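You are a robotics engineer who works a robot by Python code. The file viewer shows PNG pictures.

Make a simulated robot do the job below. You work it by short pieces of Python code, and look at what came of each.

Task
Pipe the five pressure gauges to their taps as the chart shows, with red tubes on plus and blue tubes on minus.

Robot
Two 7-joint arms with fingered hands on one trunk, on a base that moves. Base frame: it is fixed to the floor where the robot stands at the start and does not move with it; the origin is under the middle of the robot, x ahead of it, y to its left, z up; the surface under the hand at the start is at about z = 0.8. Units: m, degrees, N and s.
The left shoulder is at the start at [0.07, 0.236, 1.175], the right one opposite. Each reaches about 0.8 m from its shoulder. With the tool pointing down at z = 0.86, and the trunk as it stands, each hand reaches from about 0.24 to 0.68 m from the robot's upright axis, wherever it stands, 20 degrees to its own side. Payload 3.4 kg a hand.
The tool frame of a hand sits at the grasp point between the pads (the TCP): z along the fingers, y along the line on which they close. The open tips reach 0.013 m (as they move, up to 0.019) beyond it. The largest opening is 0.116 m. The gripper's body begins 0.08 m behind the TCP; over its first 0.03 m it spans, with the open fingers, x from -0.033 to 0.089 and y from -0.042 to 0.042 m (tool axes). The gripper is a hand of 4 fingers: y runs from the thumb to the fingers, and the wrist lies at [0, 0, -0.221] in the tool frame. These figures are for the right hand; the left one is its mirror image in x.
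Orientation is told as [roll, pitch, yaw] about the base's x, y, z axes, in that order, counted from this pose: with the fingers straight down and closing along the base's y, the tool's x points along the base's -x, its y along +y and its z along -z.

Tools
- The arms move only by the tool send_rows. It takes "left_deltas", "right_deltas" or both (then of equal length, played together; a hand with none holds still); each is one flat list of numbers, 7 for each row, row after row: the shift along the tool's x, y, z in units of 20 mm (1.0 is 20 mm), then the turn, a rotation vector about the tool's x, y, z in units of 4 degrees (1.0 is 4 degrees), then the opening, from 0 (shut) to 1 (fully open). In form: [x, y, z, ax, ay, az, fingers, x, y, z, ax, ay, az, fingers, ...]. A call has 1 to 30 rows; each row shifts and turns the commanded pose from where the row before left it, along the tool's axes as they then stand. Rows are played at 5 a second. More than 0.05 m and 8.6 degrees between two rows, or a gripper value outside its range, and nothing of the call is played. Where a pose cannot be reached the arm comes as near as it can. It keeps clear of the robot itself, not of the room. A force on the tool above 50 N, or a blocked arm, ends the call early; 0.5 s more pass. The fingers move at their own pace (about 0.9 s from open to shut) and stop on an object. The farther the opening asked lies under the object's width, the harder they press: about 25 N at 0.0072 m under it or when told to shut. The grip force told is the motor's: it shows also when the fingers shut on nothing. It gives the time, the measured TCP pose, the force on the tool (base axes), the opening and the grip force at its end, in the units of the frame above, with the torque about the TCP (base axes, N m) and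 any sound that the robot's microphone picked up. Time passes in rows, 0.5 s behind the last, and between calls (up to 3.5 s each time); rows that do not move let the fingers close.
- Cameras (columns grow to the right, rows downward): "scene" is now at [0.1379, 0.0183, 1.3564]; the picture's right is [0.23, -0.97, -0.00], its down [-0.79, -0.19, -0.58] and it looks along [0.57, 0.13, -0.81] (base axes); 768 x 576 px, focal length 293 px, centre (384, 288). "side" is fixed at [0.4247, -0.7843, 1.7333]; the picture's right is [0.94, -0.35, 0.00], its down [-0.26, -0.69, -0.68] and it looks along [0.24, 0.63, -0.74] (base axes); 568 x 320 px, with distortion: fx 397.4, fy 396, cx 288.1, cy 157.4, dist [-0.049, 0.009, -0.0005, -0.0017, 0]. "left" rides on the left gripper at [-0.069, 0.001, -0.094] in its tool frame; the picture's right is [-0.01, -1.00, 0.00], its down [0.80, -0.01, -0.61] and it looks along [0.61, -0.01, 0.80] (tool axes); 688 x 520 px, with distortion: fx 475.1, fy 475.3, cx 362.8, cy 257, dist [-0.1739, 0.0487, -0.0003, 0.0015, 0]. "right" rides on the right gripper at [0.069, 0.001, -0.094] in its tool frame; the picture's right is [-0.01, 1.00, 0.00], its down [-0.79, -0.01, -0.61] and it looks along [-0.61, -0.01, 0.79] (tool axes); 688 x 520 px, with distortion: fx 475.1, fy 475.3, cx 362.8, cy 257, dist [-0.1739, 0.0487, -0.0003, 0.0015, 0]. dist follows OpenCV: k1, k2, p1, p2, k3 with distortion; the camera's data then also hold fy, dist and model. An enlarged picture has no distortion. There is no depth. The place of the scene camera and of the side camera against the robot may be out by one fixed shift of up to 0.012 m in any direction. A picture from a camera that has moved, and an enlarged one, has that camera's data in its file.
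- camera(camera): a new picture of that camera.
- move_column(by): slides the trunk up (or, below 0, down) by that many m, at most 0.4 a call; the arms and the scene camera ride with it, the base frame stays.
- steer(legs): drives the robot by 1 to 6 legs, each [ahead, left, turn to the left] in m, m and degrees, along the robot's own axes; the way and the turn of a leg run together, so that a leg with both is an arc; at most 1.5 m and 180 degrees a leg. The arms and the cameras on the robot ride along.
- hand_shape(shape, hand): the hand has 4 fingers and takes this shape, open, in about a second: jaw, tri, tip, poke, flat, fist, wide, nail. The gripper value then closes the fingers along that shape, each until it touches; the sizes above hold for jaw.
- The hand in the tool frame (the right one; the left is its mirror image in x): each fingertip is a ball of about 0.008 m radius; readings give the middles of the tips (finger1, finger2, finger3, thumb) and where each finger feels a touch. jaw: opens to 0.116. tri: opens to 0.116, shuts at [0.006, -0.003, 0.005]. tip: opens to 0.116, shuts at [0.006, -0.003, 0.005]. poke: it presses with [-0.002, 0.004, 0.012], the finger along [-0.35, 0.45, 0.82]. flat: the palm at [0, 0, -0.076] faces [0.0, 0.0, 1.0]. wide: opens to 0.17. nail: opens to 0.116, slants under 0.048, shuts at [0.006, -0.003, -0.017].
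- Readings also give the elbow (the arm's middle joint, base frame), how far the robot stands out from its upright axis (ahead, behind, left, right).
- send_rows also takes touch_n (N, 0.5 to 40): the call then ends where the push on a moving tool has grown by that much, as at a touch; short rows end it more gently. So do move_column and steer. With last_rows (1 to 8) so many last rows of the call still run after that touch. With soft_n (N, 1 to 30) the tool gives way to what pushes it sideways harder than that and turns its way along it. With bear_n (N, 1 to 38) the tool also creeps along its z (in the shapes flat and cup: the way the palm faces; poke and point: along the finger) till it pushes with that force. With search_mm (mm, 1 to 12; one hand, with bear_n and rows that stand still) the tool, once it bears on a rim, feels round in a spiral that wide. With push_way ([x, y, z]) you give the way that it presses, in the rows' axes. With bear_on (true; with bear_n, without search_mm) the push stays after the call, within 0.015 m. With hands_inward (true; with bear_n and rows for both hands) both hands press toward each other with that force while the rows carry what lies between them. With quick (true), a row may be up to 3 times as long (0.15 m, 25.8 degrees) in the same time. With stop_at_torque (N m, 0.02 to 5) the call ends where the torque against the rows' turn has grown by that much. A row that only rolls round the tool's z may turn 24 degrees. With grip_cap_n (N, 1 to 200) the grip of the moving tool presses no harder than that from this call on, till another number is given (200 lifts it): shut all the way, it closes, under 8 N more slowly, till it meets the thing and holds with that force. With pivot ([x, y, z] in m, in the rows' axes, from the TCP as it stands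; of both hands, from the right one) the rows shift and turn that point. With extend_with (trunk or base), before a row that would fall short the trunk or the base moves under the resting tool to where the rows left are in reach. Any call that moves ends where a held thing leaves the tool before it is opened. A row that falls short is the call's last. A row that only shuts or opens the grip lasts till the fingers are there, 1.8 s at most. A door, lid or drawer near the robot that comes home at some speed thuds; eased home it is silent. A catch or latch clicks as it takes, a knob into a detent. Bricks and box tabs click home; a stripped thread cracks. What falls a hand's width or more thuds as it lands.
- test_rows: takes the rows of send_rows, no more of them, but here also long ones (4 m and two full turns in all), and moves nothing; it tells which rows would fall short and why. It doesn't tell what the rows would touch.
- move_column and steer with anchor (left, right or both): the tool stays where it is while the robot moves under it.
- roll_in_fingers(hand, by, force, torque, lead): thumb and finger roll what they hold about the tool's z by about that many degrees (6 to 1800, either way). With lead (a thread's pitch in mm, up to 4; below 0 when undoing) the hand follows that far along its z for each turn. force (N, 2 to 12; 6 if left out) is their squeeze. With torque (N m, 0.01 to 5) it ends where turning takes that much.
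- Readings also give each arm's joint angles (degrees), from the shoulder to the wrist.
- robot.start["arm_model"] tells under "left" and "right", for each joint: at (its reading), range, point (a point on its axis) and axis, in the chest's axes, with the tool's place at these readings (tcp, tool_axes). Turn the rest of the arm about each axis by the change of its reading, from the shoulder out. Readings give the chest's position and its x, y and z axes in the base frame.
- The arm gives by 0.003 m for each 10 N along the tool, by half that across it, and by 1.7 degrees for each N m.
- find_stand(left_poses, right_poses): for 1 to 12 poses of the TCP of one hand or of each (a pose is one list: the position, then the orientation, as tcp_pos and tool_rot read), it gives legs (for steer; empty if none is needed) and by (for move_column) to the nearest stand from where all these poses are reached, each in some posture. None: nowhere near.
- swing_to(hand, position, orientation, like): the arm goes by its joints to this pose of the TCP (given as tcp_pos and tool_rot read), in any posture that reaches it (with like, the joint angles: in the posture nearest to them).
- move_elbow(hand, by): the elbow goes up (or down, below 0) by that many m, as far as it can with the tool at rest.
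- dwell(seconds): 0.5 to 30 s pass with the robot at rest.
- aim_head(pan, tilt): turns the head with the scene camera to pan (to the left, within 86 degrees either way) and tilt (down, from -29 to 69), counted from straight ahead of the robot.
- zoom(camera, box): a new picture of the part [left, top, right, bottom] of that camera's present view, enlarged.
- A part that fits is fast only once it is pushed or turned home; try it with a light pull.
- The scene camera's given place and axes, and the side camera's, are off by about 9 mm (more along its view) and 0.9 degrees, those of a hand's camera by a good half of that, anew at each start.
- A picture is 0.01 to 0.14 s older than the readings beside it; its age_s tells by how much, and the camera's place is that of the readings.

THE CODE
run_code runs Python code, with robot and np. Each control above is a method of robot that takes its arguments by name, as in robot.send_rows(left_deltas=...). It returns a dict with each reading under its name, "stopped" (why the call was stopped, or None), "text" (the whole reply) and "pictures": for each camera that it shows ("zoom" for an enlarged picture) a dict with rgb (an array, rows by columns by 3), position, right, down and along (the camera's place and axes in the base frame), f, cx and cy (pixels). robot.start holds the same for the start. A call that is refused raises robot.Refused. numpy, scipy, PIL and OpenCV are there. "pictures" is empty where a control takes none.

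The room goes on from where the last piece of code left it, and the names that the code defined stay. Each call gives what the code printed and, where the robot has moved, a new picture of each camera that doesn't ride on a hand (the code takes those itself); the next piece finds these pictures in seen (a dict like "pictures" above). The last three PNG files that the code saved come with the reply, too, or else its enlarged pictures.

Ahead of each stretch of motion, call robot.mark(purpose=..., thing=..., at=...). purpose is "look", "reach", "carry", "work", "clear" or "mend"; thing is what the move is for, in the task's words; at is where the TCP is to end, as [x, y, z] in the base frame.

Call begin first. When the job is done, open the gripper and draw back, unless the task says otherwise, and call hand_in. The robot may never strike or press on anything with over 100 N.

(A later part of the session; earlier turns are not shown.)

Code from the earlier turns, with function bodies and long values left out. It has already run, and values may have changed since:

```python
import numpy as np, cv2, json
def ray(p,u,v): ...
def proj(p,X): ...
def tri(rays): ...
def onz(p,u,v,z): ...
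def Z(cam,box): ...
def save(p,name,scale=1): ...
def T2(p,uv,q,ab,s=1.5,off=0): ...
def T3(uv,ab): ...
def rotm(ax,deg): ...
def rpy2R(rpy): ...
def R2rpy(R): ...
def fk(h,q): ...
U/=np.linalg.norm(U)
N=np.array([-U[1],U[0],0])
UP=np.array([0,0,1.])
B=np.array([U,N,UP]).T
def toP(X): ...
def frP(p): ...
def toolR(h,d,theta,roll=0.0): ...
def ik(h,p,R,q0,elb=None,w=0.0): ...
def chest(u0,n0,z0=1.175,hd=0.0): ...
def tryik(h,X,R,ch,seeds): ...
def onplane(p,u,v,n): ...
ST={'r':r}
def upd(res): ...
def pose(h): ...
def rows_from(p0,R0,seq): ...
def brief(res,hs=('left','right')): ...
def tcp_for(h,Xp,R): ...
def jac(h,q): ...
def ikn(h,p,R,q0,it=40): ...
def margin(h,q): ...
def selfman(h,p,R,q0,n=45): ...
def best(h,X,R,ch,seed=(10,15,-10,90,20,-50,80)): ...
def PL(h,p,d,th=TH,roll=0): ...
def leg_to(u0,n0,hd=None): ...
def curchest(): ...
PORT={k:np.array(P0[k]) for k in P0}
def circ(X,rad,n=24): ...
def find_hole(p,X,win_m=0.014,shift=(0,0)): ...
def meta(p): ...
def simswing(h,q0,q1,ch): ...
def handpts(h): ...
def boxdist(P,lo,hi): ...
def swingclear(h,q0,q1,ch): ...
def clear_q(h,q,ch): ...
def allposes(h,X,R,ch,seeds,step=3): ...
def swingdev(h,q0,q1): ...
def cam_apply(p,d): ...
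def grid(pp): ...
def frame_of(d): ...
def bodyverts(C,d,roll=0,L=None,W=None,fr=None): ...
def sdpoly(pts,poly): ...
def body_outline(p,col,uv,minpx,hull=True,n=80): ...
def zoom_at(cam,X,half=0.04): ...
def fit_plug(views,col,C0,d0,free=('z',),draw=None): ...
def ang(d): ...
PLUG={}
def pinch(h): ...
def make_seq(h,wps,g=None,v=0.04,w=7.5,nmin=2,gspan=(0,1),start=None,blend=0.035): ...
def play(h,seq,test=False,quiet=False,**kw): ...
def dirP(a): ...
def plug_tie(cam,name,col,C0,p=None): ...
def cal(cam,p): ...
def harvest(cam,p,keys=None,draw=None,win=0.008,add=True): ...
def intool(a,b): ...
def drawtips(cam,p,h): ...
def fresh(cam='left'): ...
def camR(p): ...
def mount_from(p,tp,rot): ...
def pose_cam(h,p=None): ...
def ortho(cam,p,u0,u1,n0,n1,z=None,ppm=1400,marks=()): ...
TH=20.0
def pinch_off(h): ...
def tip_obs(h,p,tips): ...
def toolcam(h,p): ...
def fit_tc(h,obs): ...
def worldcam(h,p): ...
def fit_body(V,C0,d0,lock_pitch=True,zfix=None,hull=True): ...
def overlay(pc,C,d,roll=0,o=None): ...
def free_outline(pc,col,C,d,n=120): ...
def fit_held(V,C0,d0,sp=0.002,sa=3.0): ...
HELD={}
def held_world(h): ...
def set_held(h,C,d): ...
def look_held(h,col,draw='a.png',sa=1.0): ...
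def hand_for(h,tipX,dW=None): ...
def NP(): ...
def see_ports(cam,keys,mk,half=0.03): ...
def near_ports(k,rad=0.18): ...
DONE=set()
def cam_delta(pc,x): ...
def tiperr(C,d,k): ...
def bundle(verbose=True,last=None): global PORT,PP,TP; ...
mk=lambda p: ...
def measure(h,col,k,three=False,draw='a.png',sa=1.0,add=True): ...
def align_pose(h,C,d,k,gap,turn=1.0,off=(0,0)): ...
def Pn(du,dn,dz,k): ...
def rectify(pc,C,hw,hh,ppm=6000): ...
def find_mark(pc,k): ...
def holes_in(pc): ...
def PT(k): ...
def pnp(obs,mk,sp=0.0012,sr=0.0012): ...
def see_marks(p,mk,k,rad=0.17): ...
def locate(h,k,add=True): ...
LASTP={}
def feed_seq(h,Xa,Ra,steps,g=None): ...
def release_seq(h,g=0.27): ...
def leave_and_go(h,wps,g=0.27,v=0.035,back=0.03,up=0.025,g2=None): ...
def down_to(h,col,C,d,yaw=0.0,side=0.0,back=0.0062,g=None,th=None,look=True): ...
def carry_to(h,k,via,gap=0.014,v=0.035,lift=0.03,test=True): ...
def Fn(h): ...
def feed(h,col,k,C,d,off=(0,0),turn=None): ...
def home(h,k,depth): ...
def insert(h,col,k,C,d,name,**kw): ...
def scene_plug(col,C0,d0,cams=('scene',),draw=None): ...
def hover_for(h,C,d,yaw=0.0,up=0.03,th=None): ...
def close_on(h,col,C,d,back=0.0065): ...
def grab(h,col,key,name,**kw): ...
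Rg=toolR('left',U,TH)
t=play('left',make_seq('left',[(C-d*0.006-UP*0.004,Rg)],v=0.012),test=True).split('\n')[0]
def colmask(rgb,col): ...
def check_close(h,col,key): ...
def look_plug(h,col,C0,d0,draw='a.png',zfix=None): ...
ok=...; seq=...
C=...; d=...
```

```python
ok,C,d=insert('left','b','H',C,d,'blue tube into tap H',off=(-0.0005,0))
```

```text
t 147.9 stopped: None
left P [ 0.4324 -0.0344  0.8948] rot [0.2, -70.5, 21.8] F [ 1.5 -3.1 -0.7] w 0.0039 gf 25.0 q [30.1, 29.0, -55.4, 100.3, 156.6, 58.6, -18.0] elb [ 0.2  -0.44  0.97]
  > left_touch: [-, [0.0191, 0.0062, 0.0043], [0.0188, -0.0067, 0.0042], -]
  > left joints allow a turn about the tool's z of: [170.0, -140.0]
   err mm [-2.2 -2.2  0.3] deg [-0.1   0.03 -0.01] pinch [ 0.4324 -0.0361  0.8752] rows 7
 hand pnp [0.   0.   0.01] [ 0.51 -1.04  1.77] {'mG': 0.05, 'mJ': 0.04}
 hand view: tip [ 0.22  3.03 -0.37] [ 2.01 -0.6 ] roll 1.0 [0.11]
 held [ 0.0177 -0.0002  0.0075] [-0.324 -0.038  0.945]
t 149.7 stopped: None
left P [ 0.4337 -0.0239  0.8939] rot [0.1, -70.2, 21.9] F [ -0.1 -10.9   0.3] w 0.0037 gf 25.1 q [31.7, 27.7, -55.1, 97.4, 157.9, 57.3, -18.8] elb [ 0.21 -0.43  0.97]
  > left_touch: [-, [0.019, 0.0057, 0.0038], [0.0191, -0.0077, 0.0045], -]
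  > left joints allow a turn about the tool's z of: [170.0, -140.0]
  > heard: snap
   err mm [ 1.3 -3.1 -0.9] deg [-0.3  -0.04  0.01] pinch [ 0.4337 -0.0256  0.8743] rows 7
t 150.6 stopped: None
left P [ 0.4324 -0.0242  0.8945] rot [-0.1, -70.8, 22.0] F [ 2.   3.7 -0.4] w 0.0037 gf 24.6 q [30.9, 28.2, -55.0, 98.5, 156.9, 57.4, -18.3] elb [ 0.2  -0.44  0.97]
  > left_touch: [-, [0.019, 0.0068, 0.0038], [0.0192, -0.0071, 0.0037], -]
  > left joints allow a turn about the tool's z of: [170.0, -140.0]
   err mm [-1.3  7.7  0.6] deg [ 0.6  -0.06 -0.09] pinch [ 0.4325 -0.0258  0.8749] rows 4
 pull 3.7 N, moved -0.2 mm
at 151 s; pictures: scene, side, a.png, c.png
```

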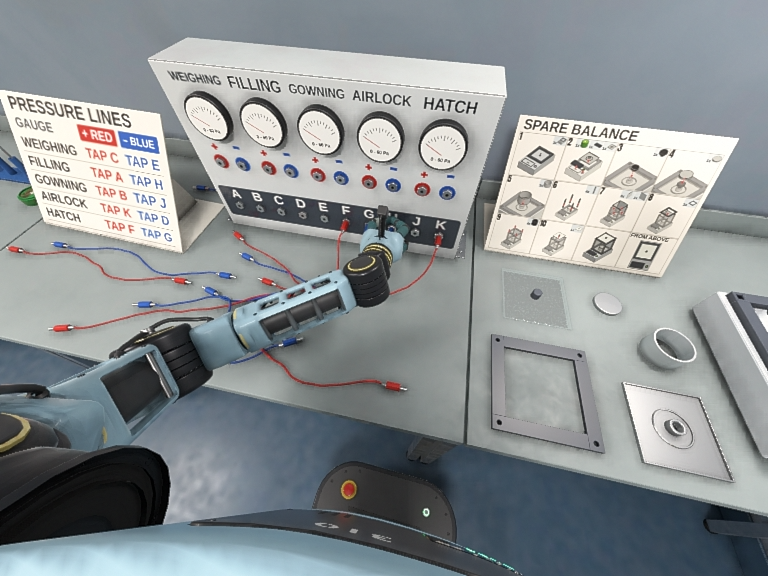

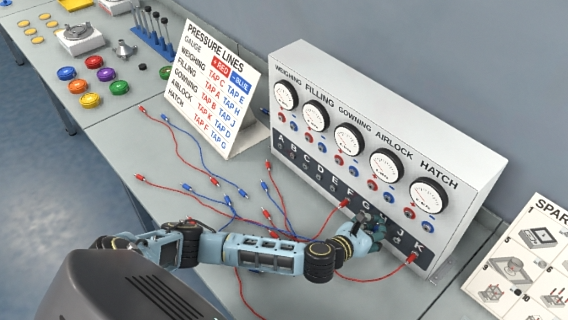

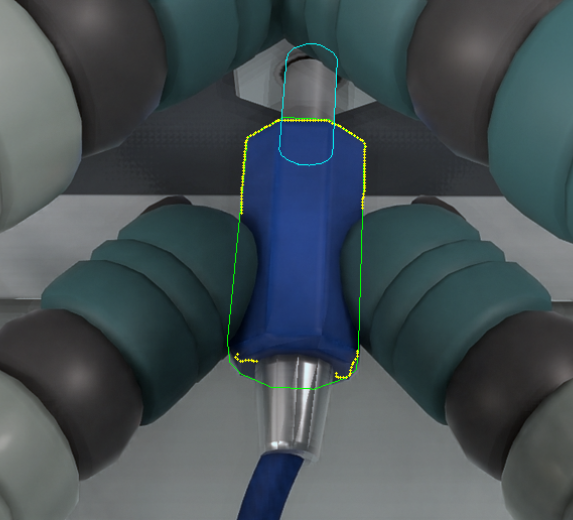

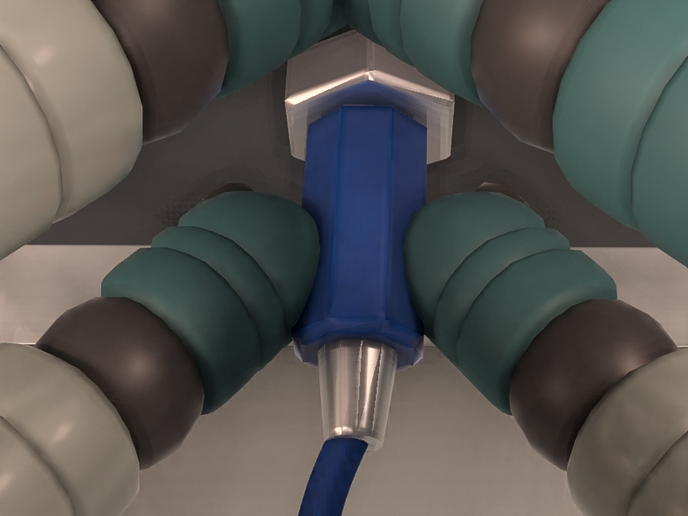

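```python
DONE.add('H')
def at_px(uv,cam='scene'): return onz(cal(cam,meta(seen[cam])),*uv,0.8064)
PLUG['b3R']=scene_plug('b',at_px((290,341)),dirP(20),draw='c.png')
def try_paths(h,cands):
    for i,seq in enumerate(cands):
        if len(seq)>30: print(i,'too long',len(seq));continue
        t=play(h,seq,test=True).split('\n')[0]
        if t.startswith('every'): print('path',i,len(seq),'rows');return seq
        print(i,t[:150])
Xh,Rg=hover_for('left',*PLUG['b3R'],yaw=0,up=0.04)
seq=try_paths('left',[leave_and_go('left',[(frP(p),toolR('left',dirP(a),th)),(Xh+UP*0.02+N*0.03,Rg),(Xh,Rg)],v=0.04,up=0.02) for p,a,th in [([0.40,-0.15,0.895],55,15),([0.41,-0.14,0.895],45,10),([0.42,-0.15,0.90],40,5)]])
if seq:
    robot.mark(purpose='clear',thing='blue tube in tap H',at=seq[6][0].tolist())
    r=play('left',seq)
    save(robot.camera(camera='left')['pictures']['left'],'a.png')
    save(zoom_at('side',frP([0.2,-0.2,0.83]),0.2),'b.png',1.5)
```

```text
seen [ 0.2851 -0.3011  0.8064] 32.5 rms 0.23
path 0 16 rows
t 156.3 stopped: None
left P [ 0.2765 -0.3099  0.87  ] rot [-1.2, -69.8, -34.5] F [-0.   0.8 -0.5] w 0.0317 gf 0.0 q [-53.7, 44.1, 27.3, 118.6, 125.6, -51.2, -3.0] elb [ 0.1  -0.71  1.04]
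  > left joints allow a turn about the tool's z of: [180.0, -190.0]
   err mm [ 0.1 -3.2  3. ] deg [-0.45 -0.06  0.44] pinch [ 0.275  -0.3111  0.8504] rows 16
at 156 s; pictures: scene, side, c.png, a.png, b.png
```

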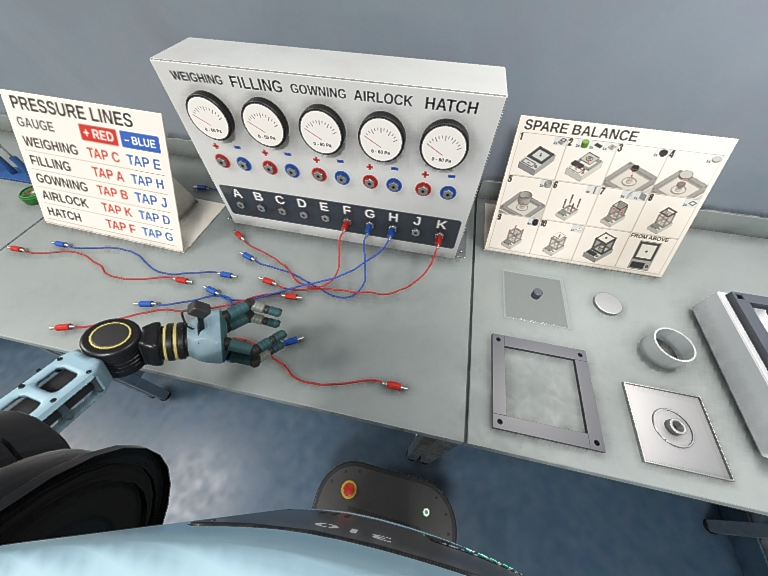

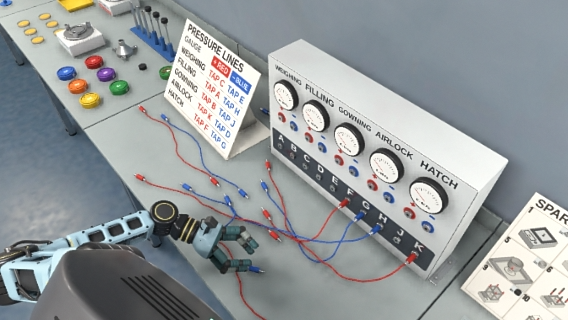

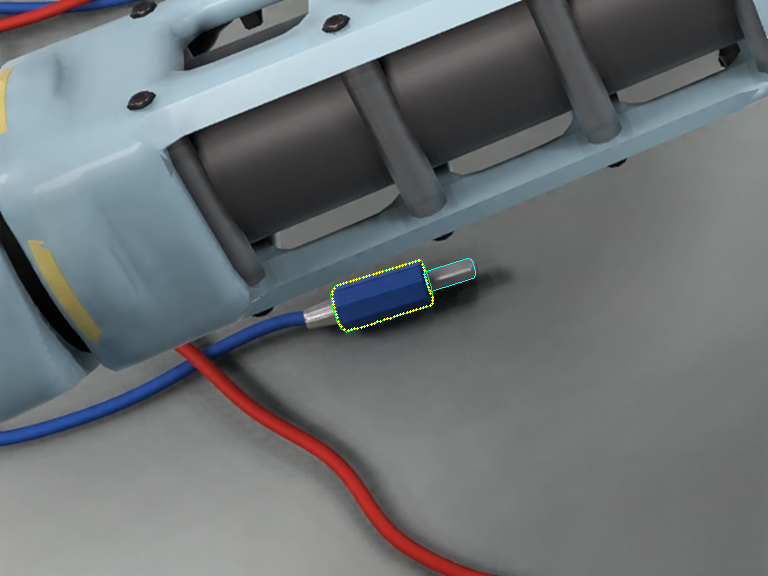

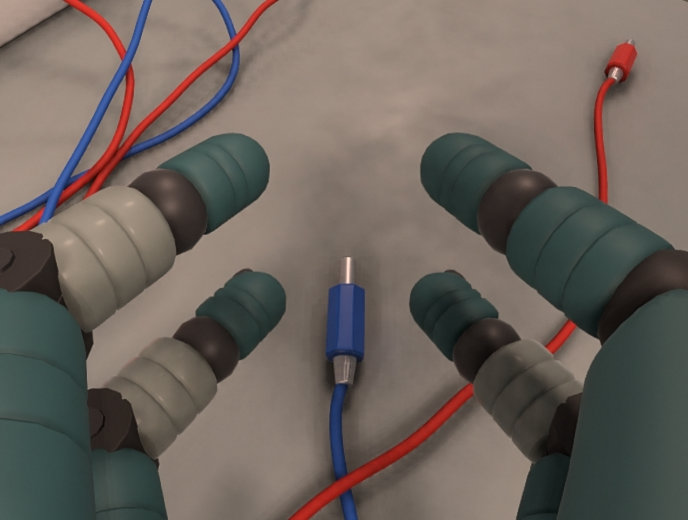

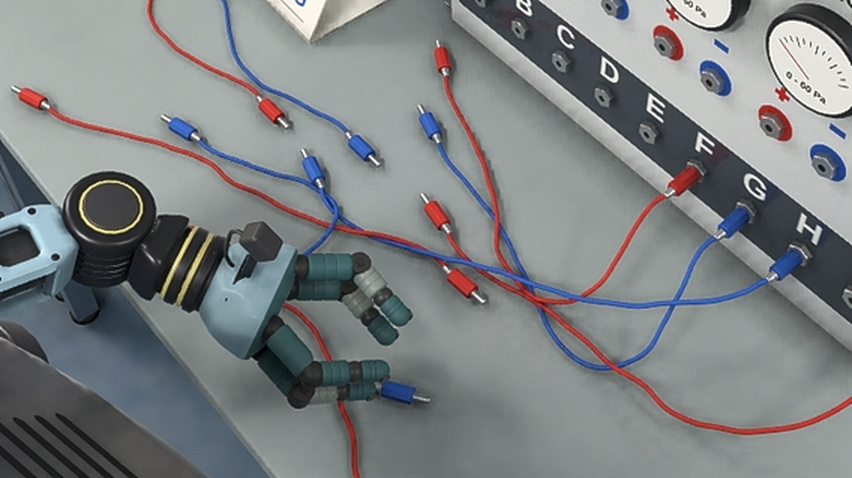

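```python
def grab(h,col,key,name,**kw):
    C,d=PLUG[key];Rg=toolR(h,rotm(UP,kw.get('yaw',0))@d,kw.get('th') or TH)
    t=play(h,make_seq(h,[(C-d*0.006-UP*0.004,Rg)],v=0.012),test=True).split('\n')[0]
    if not t.startswith('every'): print(t);return False
    robot.mark(purpose='reach',thing=name,at=tcp_for(h,C-d*0.006,Rg).tolist())
    C,d=down_to(h,col,C,d,**kw);PLUG[key]=(C,d);X,R=pinch(h);v=C-X
    if -0.0045<v[2]<0.001 and abs(v@np.cross(UP,d))<0.008 and 0.002<v@d<0.011 and X[2]<0.8105:
        close_on(h,col,C,d);return True
    print('NOT CLOSED');return False
ok=grab('left','b','b3R','blue tube for tap J',yaw=0)
```

```text
plug [ 0.2851 -0.3019  0.8075] ang 32.4 roll 0.9 res [0.07]
t 159.7 stopped: stopped in row 12 (left hand): the force on the tool changed by as much as was asked; the commanded pose now lies on the row's line, as far along as the tool got
left P [ 0.2819 -0.3044  0.8272] rot [-0.1, -70.0, -36.0] F [-0.3  0.2  2.7] w 0.0318 gf 0.1 q [-45.9, 42.7, 18.2, 110.5, 124.2, -51.9, -8.7] elb [ 0.11 -0.7   1.02]
  > left_touch: [-, [0.0235, 0.0248, 0.0112], [0.024, -0.025, 0.0125], -]
  > left joints allow a turn about the tool's z of: [170.0, -200.0]
  > stopped in row 12 (left hand): the force on the tool changed by as much as was asked; the commanded pose now lies on the row's line, as far along as the tool got
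   err mm [ 0.5 -0.2  4.7] deg [-0.03 -0.02  0.04] pinch [ 0.2804 -0.3054  0.8076] rows 13
plug [ 0.2865 -0.3015  0.8075] ang 32.5 roll 0.4 res [0.05]
 plug centre from pinch: along 7.3 side -0.0 up -0.2
t 166.2 stopped: None
left P [ 0.2814 -0.3042  0.8253] rot [-0.1, -69.9, -36.3] F [-0.1 -0.4  1.4] w 0.0114 gf 25.0 q [-45.9, 42.7, 18.0, 110.5, 124.1, -51.7, -8.6] elb [ 0.11 -0.7   1.02]
  > left_touch: [-, [0.0191, 0.0057, 0.0032], [0.0182, -0.0075, 0.0022], -]
  > left joints allow a turn about the tool's z of: [170.0, -200.0]
   err mm [-0.5  0.2 -1.9] deg [-0.05  0.08 -0.3 ] pinch [ 0.2799 -0.3052  0.8057] rows 2
[[-0.0191, 0.0041, 0.0001], [0.0192, 0.0104, 0.0027], [0.0189, -0.0126, 0.003], [-0.0189, -0.0052, 0.0009]]
held tool [ 0.0155 -0.      0.0104] [-0.342  0.004  0.94 ] world [ 0.2852 -0.3019  0.8072] ang 32.4 pitch -0.1 roll -0.4 [0.03]
at 166 s; pictures: scene, side, a.png, b.png, c.png
```

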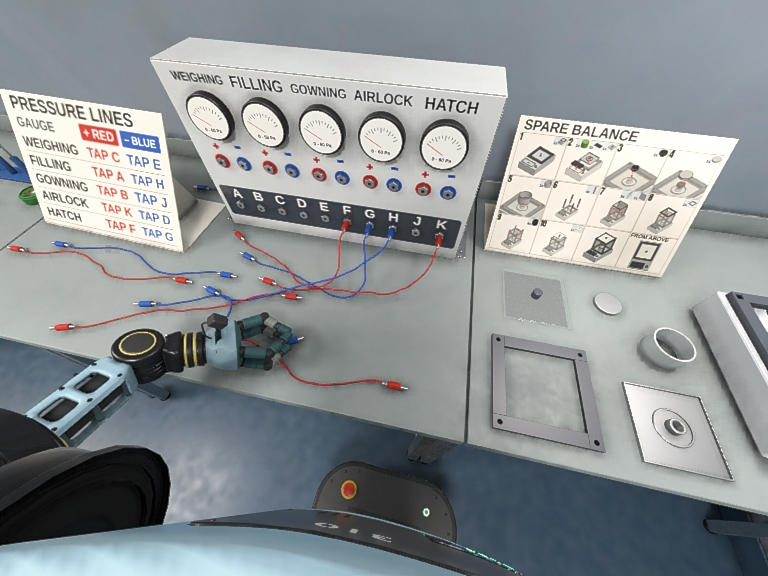

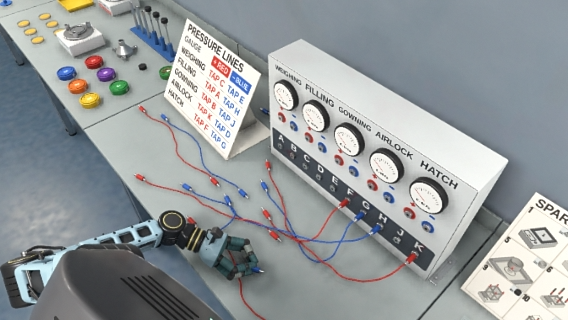

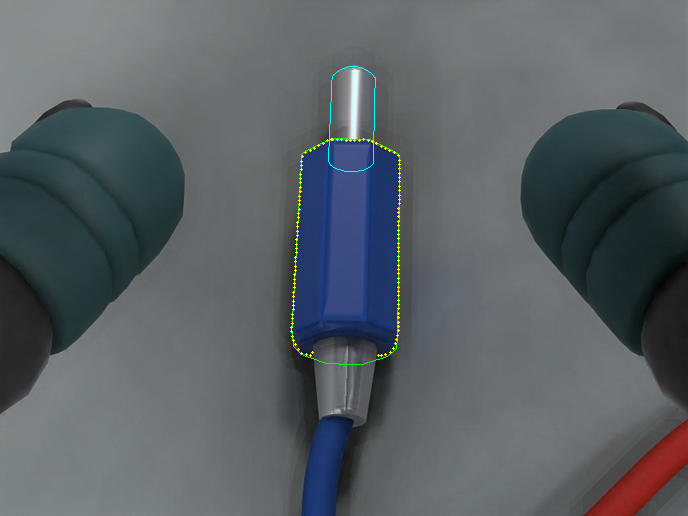

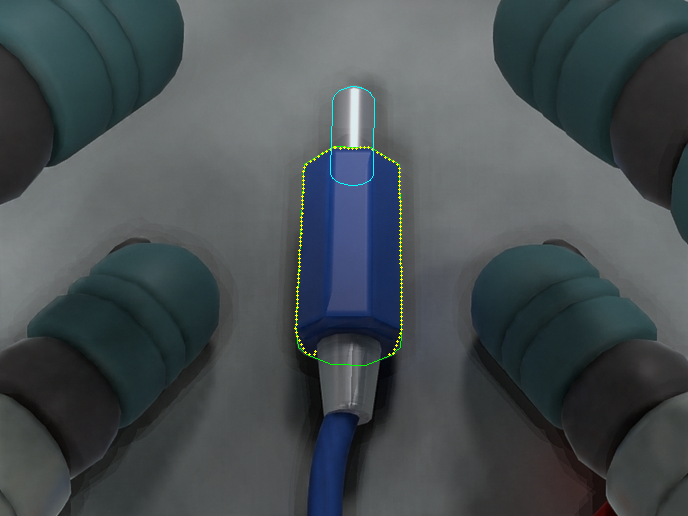

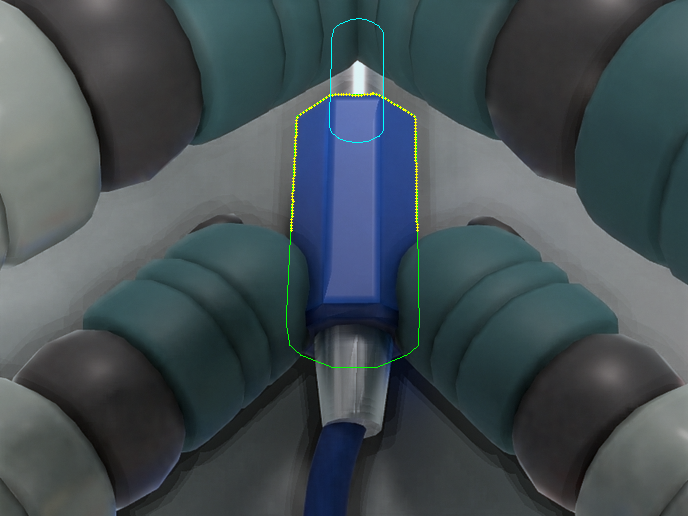

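```python
def carry_seq(h,k,via,gap=0.014,v=0.035,lift=0.03):
    X0,R0_=pinch(h);Ct,dt=HELD[h];dt2=dt.copy();dt2[1]*=0.3;dt2/=np.linalg.norm(dt2);old=HELD[h];HELD[h]=(Ct,dt2);Xe,Re=hand_for(h,PORT[k]-NP()*gap);HELD[h]=old
    return make_seq(h,([(X0+UP*lift,R0_)] if lift else [])+via+[(Xe-NP()*0.02,Re),(Xe,Re)],v=v)
def V_(h,p,a,th=None,roll=0): return (frP(p),toolR(h,dirP(a),TH if th is None else th,roll))
seq=try_paths('left',[carry_seq('left','J',[V_('left',[0.44,-0.27,0.825],25),V_('left',[0.495,-0.17,0.86],a,th)],lift=0.01,v=0.03) for a,th in [(65,20),(55,14),(70,26)]])
if seq:
    robot.mark(purpose='carry',thing='blue tube to tap J',at=seq[-1][0].tolist())
    r=play('left',seq);print(r['left_fingertips']);C,d=measure('left','b','J',three=True);save(LASTP['left'],'b.png')
```

```text
path 0 17 rows
t 173.6 stopped: None
left P [ 0.4892 -0.0528  0.895 ] rot [-0.2, -70.2, 22.1] F [ 0.1  0.4 -0.5] w 0.0113 gf 24.9 q [43.6, 26.1, -74.1, 99.3, 159.4, 69.9, -6.6] elb [ 0.21 -0.4   0.99]
  > left_touch: [-, [0.0191, 0.0059, 0.0034], [0.0194, -0.0069, 0.0027], -]
  > left joints allow a turn about the tool's z of: [170.0, -180.0]
   err mm [ 0.4 -0.2  2.1] deg [ 0.21 -0.07  0.18] pinch [ 0.4893 -0.0545  0.8754] rows 17
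[[-0.0191, 0.0041, 0.0001], [0.0192, 0.0104, 0.0027], [0.019, -0.0111, 0.0027], [-0.0189, -0.0052, 0.0009]]
 hand pnp [-0.   -0.01  0.02] [ 0.01 -0.02  0.8 ] {'mH': 0.04, 'mJ': 0.06, 'mK': 0.09}
 hand view: tip [  1.23 -13.19   2.28] [1.42 0.21] roll -1.1 [0.03]
 all views: tip [  1.17 -13.37   2.43] [1.46 0.03] roll 0.8 [0.03, 0.18, 1.53]
 held [ 0.0145 -0.0001  0.0104] [-0.339 -0.027  0.94 ]
at 175 s; pictures: scene, side, a.png, b.png
```

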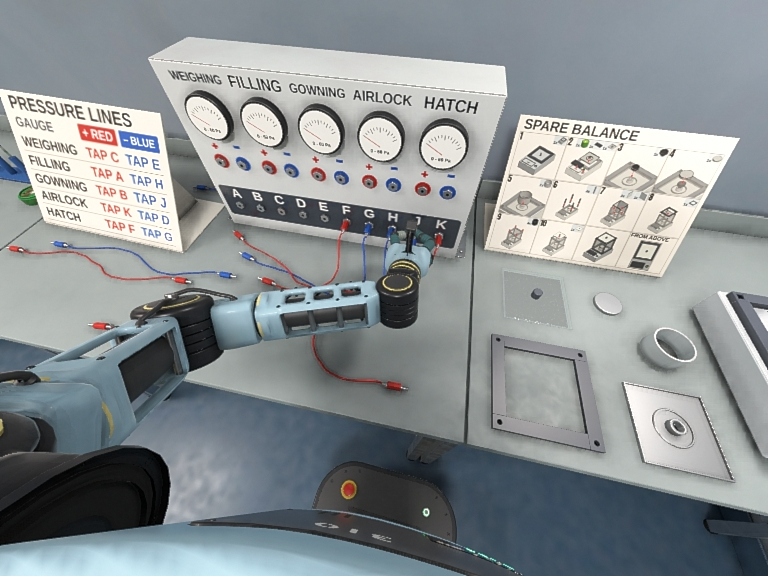

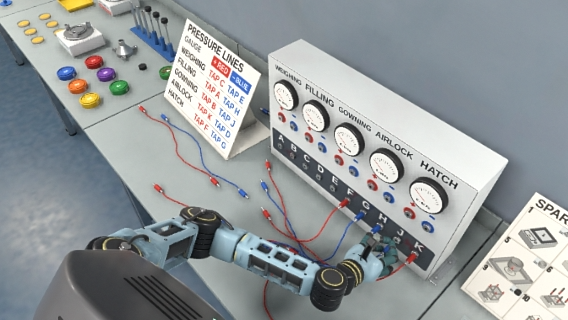

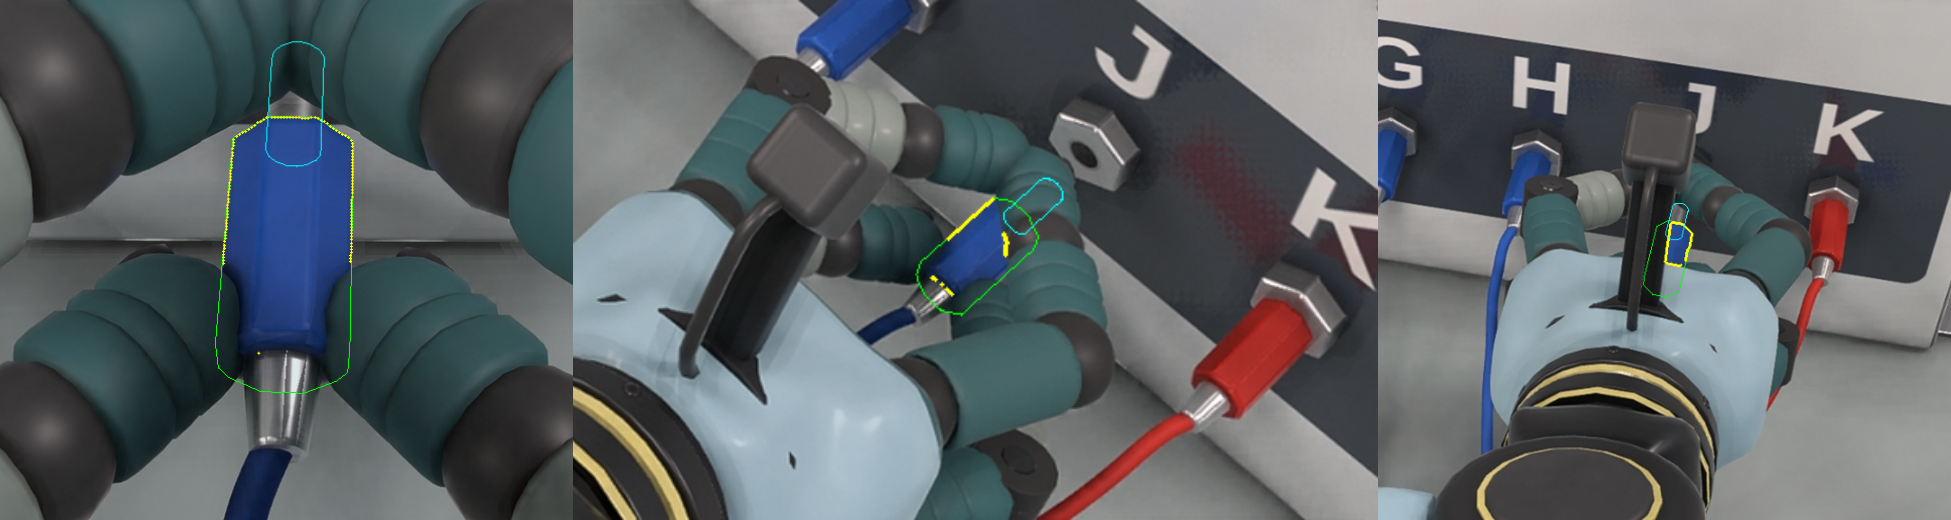

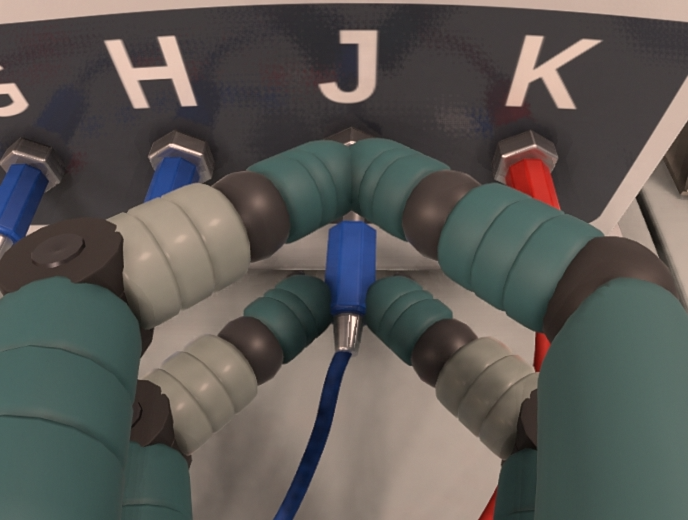

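```python
ok,C,d=insert('left','b','J',C,d,'blue tube into tap J',off=(0.0002,0.0003),turn=0.6)
```

```text
t 177.0 stopped: None
left P [ 0.4892 -0.0374  0.8913] rot [0.4, -70.0, 22.4] F [-0.4 -4.1  0.9] w 0.0113 gf 25.0 q [39.2, 22.4, -66.9, 94.7, 157.1, 66.4, -11.6] elb [ 0.23 -0.4   0.98]
  > left_touch: [-, [0.0193, 0.0061, 0.0026], [0.0192, -0.0067, 0.0028], -]
  > left joints allow a turn about the tool's z of: [170.0, -150.0]
   err mm [ 0.6 -2.2 -1.6] deg [-0.18  0.2  -0.01] pinch [ 0.4892 -0.0392  0.8717] rows 8
 hand pnp [ 0.01 -0.    0.01] [-0.73 -1.46  0.38] {'mH': 0.07, 'mJ': 0.1, 'mK': 0.04}
 hand view: tip [0.1  2.48 1.22] [0.63 1.49] roll 0.1 [0.06]
 held [ 0.014  -0.0002  0.0098] [-0.366 -0.028  0.93 ]
t 179.8 stopped: None
left P [ 0.4888 -0.0267  0.894 ] rot [0.3, -69.7, 22.5] F [ -1.1 -12.4   1. ] w 0.0114 gf 24.8 q [40.4, 21.2, -66.3, 91.9, 158.3, 64.9, -12.3] elb [ 0.23 -0.4   0.98]
  > left_touch: [-, [0.0196, 0.0056, 0.0027], [0.0187, -0.0066, 0.0029], -]
  > left joints allow a turn about the tool's z of: [170.0, -150.0]
  > heard: snap
   err mm [-0.3 -3.5  2.7] deg [-0.3  -0.04  0.01] pinch [ 0.4888 -0.0286  0.8744] rows 7
t 180.7 stopped: None
left P [ 0.4893 -0.0267  0.8929] rot [0.3, -70.1, 22.7] F [-0.4  1.2  3.9] w 0.0113 gf 25.0 q [39.7, 21.5, -66.3, 92.8, 157.2, 65.3, -11.9] elb [ 0.24 -0.4   0.98]
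  > left_touch: [-, [0.0199, 0.0061, 0.0027], [0.0183, -0.007, 0.0026], -]
  > left joints allow a turn about the tool's z of: [170.0, -150.0]
   err mm [ 0.4  8.8 -1.1] deg [0.4  0.01 0.2 ] pinch [ 0.4893 -0.0284  0.8733] rows 4
 pull 1.2 N, moved 0.2 mm
at 181 s; pictures: scene, side, a.png, c.png
```

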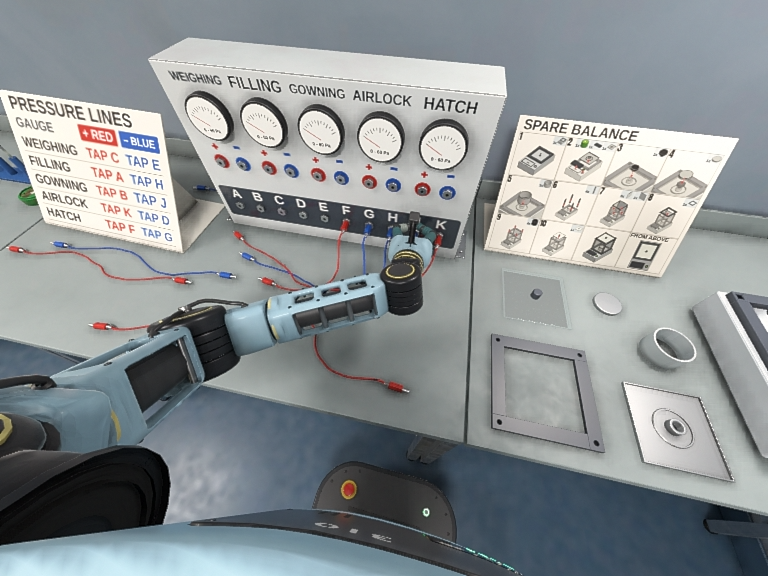

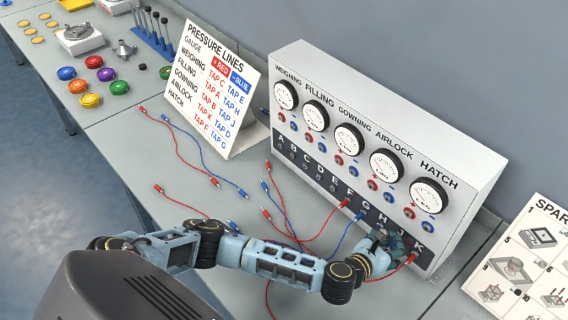

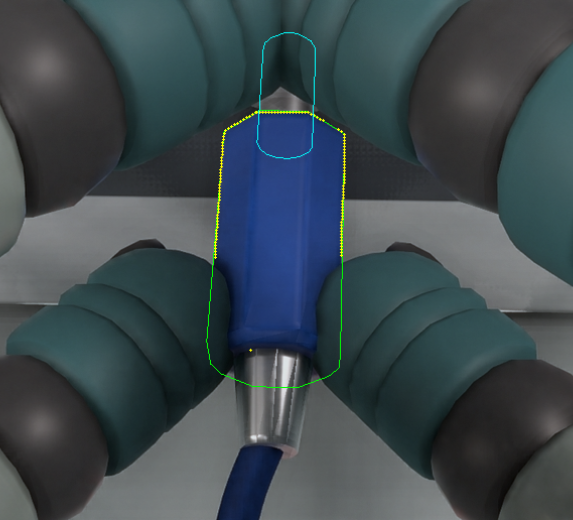

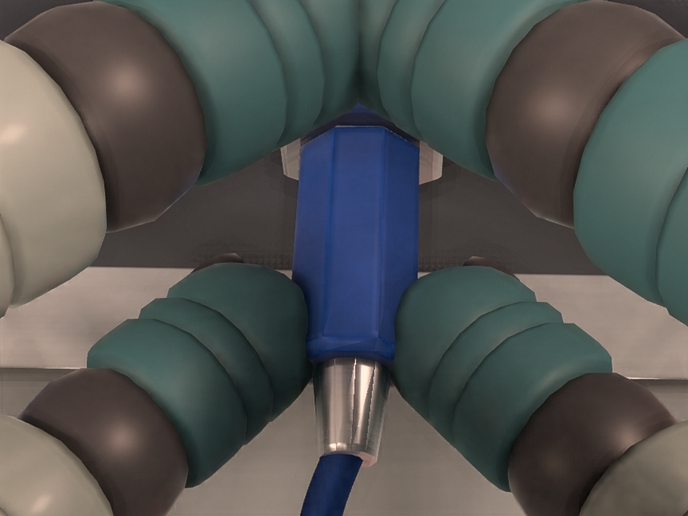

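```python
X,R=pinch('left');r=play('left',feed_seq('left',X,R,[-0.0022,-0.0022,-0.0022]));DONE.add('J')
if Fn('left')>2.5:
    seq=try_paths('left',[leave_and_go('left',[V_('left',p,a,th),V_('left',[0.32,-0.2,0.98],45,20),V_('left',[0.12,-0.27,1.06],50,25)],v=0.045,up=0.02) for p,a,th in [([0.46,-0.14,0.91],55,12),([0.47,-0.14,0.90],45,8),([0.47,-0.14,0.91],45,0)]])
    robot.mark(purpose='clear',thing='blue tube in tap J',at=seq[-1][0].tolist())
    r=play('left',seq)
    p=Z('scene',[80,190,480,420]);save(ortho('scene',p,-0.25,0.62,-0.43,0.0,ppm=1700),'a.png')
    save(Z('scene',[170,220,370,370]),'b.png');save(zoom_at('side',frP([0.22,-0.2,0.81]),0.16),'c.png',1.8)
```

```text
t 183.4 stopped: None
left P [ 0.4891 -0.0282  0.8935] rot [0.3, -70.3, 22.7] F [1.7 6.4 1.9] w 0.0116 gf 24.8 q [39.5, 21.8, -66.3, 93.4, 156.8, 65.5, -11.7] elb [ 0.23 -0.4   0.98]
  > left_touch: [-, [0.0188, 0.0066, 0.0033], [0.018, -0.0065, 0.0025], -]
  > left joints allow a turn about the tool's z of: [170.0, -150.0]
   err mm [-0.2  0.7  0.6] deg [ 0.2  0.  -0. ] pinch [ 0.4891 -0.0299  0.8739] rows 3
path 0 19 rows
t 190.6 stopped: None
left P [ 0.1186 -0.2692  1.0762] rot [-0.6, -64.7, -18.3] F [-0.1 -0.1  0.6] w 0.0325 gf 0.1 q [16.0, 141.1, -62.4, 115.8, 38.4, 57.6, 142.9] elb [ 0.11 -0.62  1.37]
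  > left joints allow a turn about the tool's z of: [360.0, -30.0]
   err mm [-3.7 -1.9 -3.1] deg [-0.39 -0.   -0.27] pinch [ 0.1163 -0.272   1.0569] rows 19
at 191 s; pictures: scene, side, a.png, b.png, c.png
```

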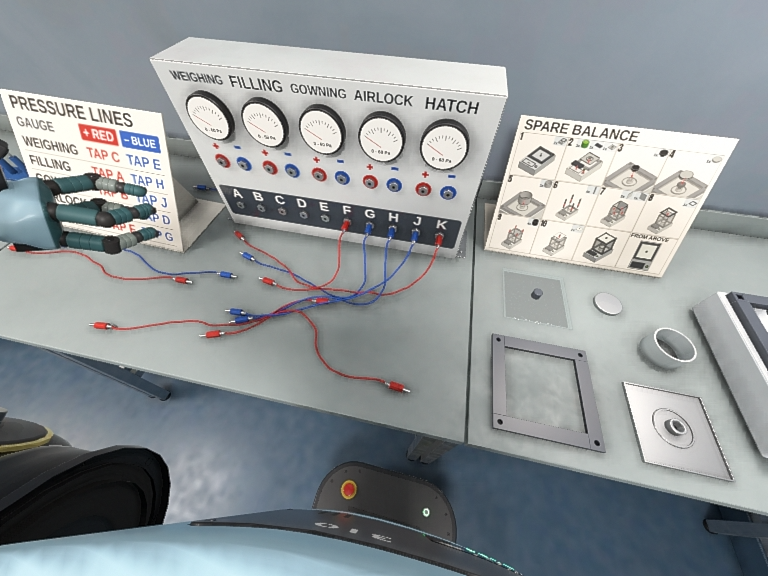

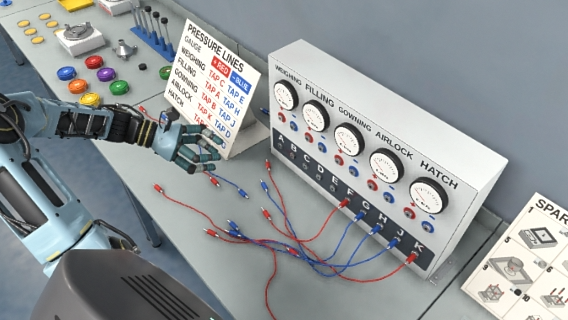

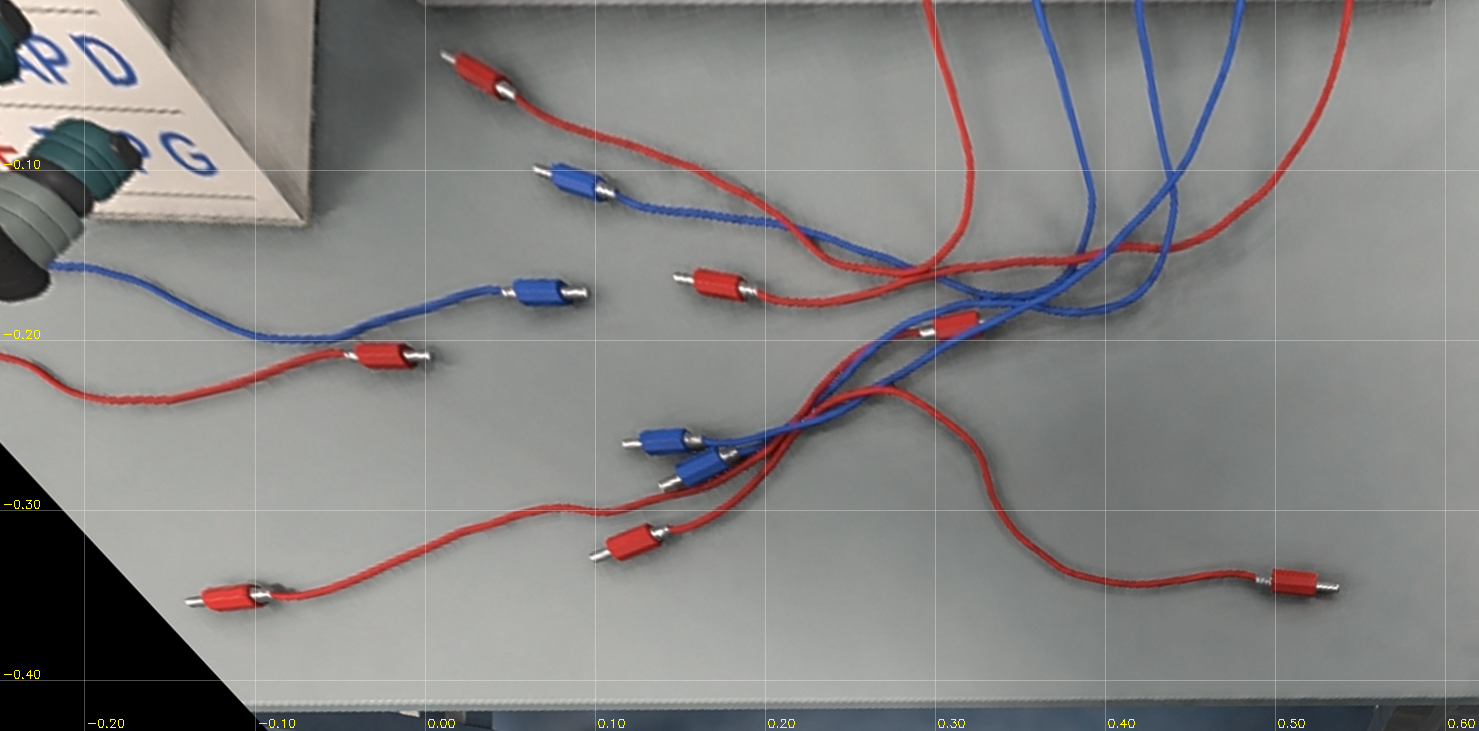

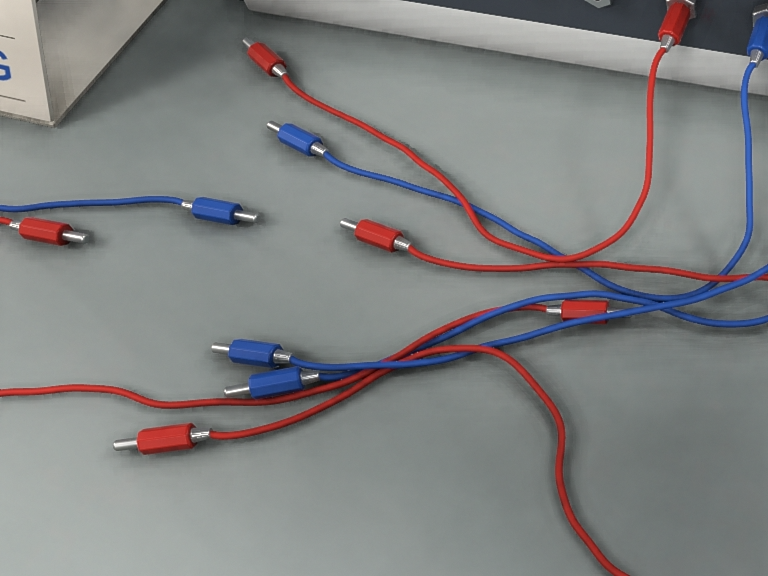

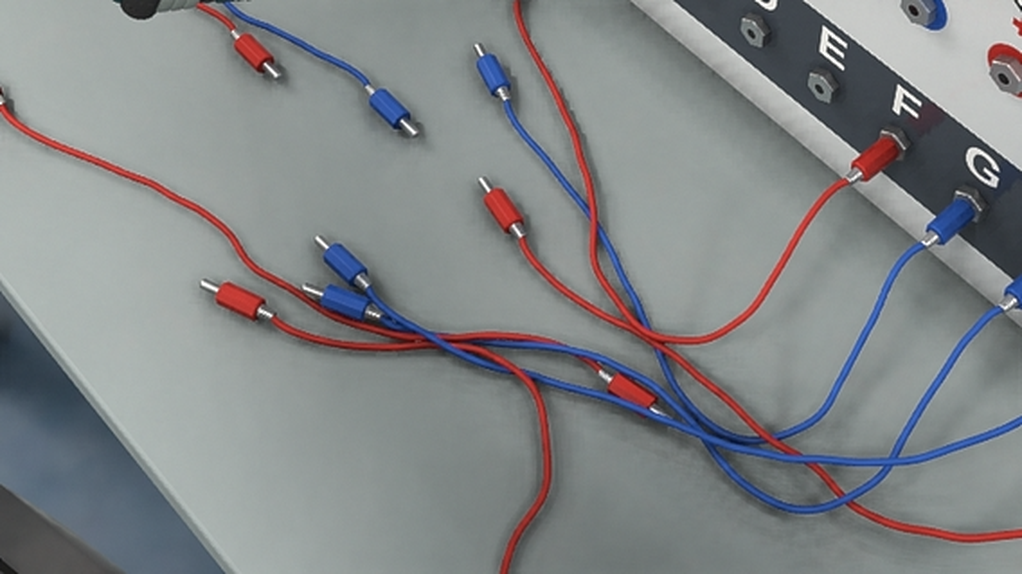

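```python
for k,col,p,a in [('r1L','r',[0.033,-0.047],148),('b1L','b',[0.089,-0.108],160),('r2L','r',[0.173,-0.169],170)]:
    PLUG[k]=scene_plug(col,frP(p+[0.8064]),dirP(a),cams=('scene','side'))
ch2=chest(0.26,-0.61)
for nm,X,d in [(k,PLUG[k][0],PLUG[k][1]) for k in ('r1L','b1L','r2L')]+[(k,PORT[k]-N*0.03,N) for k in ('H-','H+','A+','G-')]+[('b3L',frP([0.14,-0.26,0.808]),-U)]:
    R=toolR('right',d,TH);print(nm,best('right',tcp_for('right',X,R),R,ch2))
q0=np.array(ST['r']['right_joint angles']);ch=curchest()
for q1 in ([-2,54,4,132,97,-70,51],[0,60,0,128,90,-60,55],[5,70,-10,125,80,-50,65],[0,45,5,125,80,-70,55]):
    q1=np.array(q1,float);p,R,_,_=fk('right',q1)
    print(q1,'here',swingclear('right',q0,q1,ch).round(3),'there',swingclear('right',q0,q1,ch2).round(3),swingdev('right',q0,q1),toP(ch2[0]+ch2[1]@p).round(2),(B.T@ch2[1]@R[:,2]).round(2))
```

```text
seen [ 0.038  -0.0485  0.8064] 150.0 rms 0.8
 seen [ 0.0942 -0.1101  0.8064] 162.7 rms 0.6
 seen [ 0.1763 -0.1699  0.8064] 170.4 rms 0.39
r1L (17, [54, -6, -88, 47, 143, -2, 6], [0.44, -0.32, 1.02])
b1L (36, [50, 13, -84, 71, 123, -12, 17], [0.53, -0.33, 1.0])
r2L (53, [34, 30, -68, 90, 108, -27, 18], [0.61, -0.39, 0.97])
H- (18, [18, 64, -28, 126, 8, -52, 152], [0.73, -0.48, 1.06])
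H+ (17, [26, 56, -38, 127, 3, -60, 152], [0.71, -0.45, 1.04])
A+ (22, [31, 32, -47, 122, -10, -75, 147], [0.62, -0.4, 0.98])
G- (28, [29, 16, -47, 116, -20, -77, 140], [0.55, -0.39, 0.95])
b3L (45, [43, 32, -87, 99, 116, -19, 16], [0.61, -0.37, 1.0])
[ -2.  54.   4. 132.  97. -70.  51.] here [0.173 0.172] there [0.003 0.173] (0.243, 0.0) [ 0.4  -0.22  1.  ] [-0.79  0.22 -0.57]
[  0.  60.   0. 128.  90. -60.  55.] here [0.176 0.155] there [0.    0.156] (0.234, 0.0) [ 0.43 -0.17  0.99] [-0.7  0.4 -0.6]
[  5.  70. -10. 125.  80. -50.  65.] here [0.181 0.125] there [0.    0.126] (0.22, 0.0) [ 0.47 -0.13  0.96] [-0.53  0.52 -0.66]
[  0.  45.   5. 125.  80. -70.  55.] here [0.187 0.145] there [0.    0.146] (0.248, 0.0) [ 0.45 -0.15  0.98] [-0.67  0.45 -0.58]
at 191 s; pictures: 866_zoom.png, 868_zoom.png, 870_zoom.png
```

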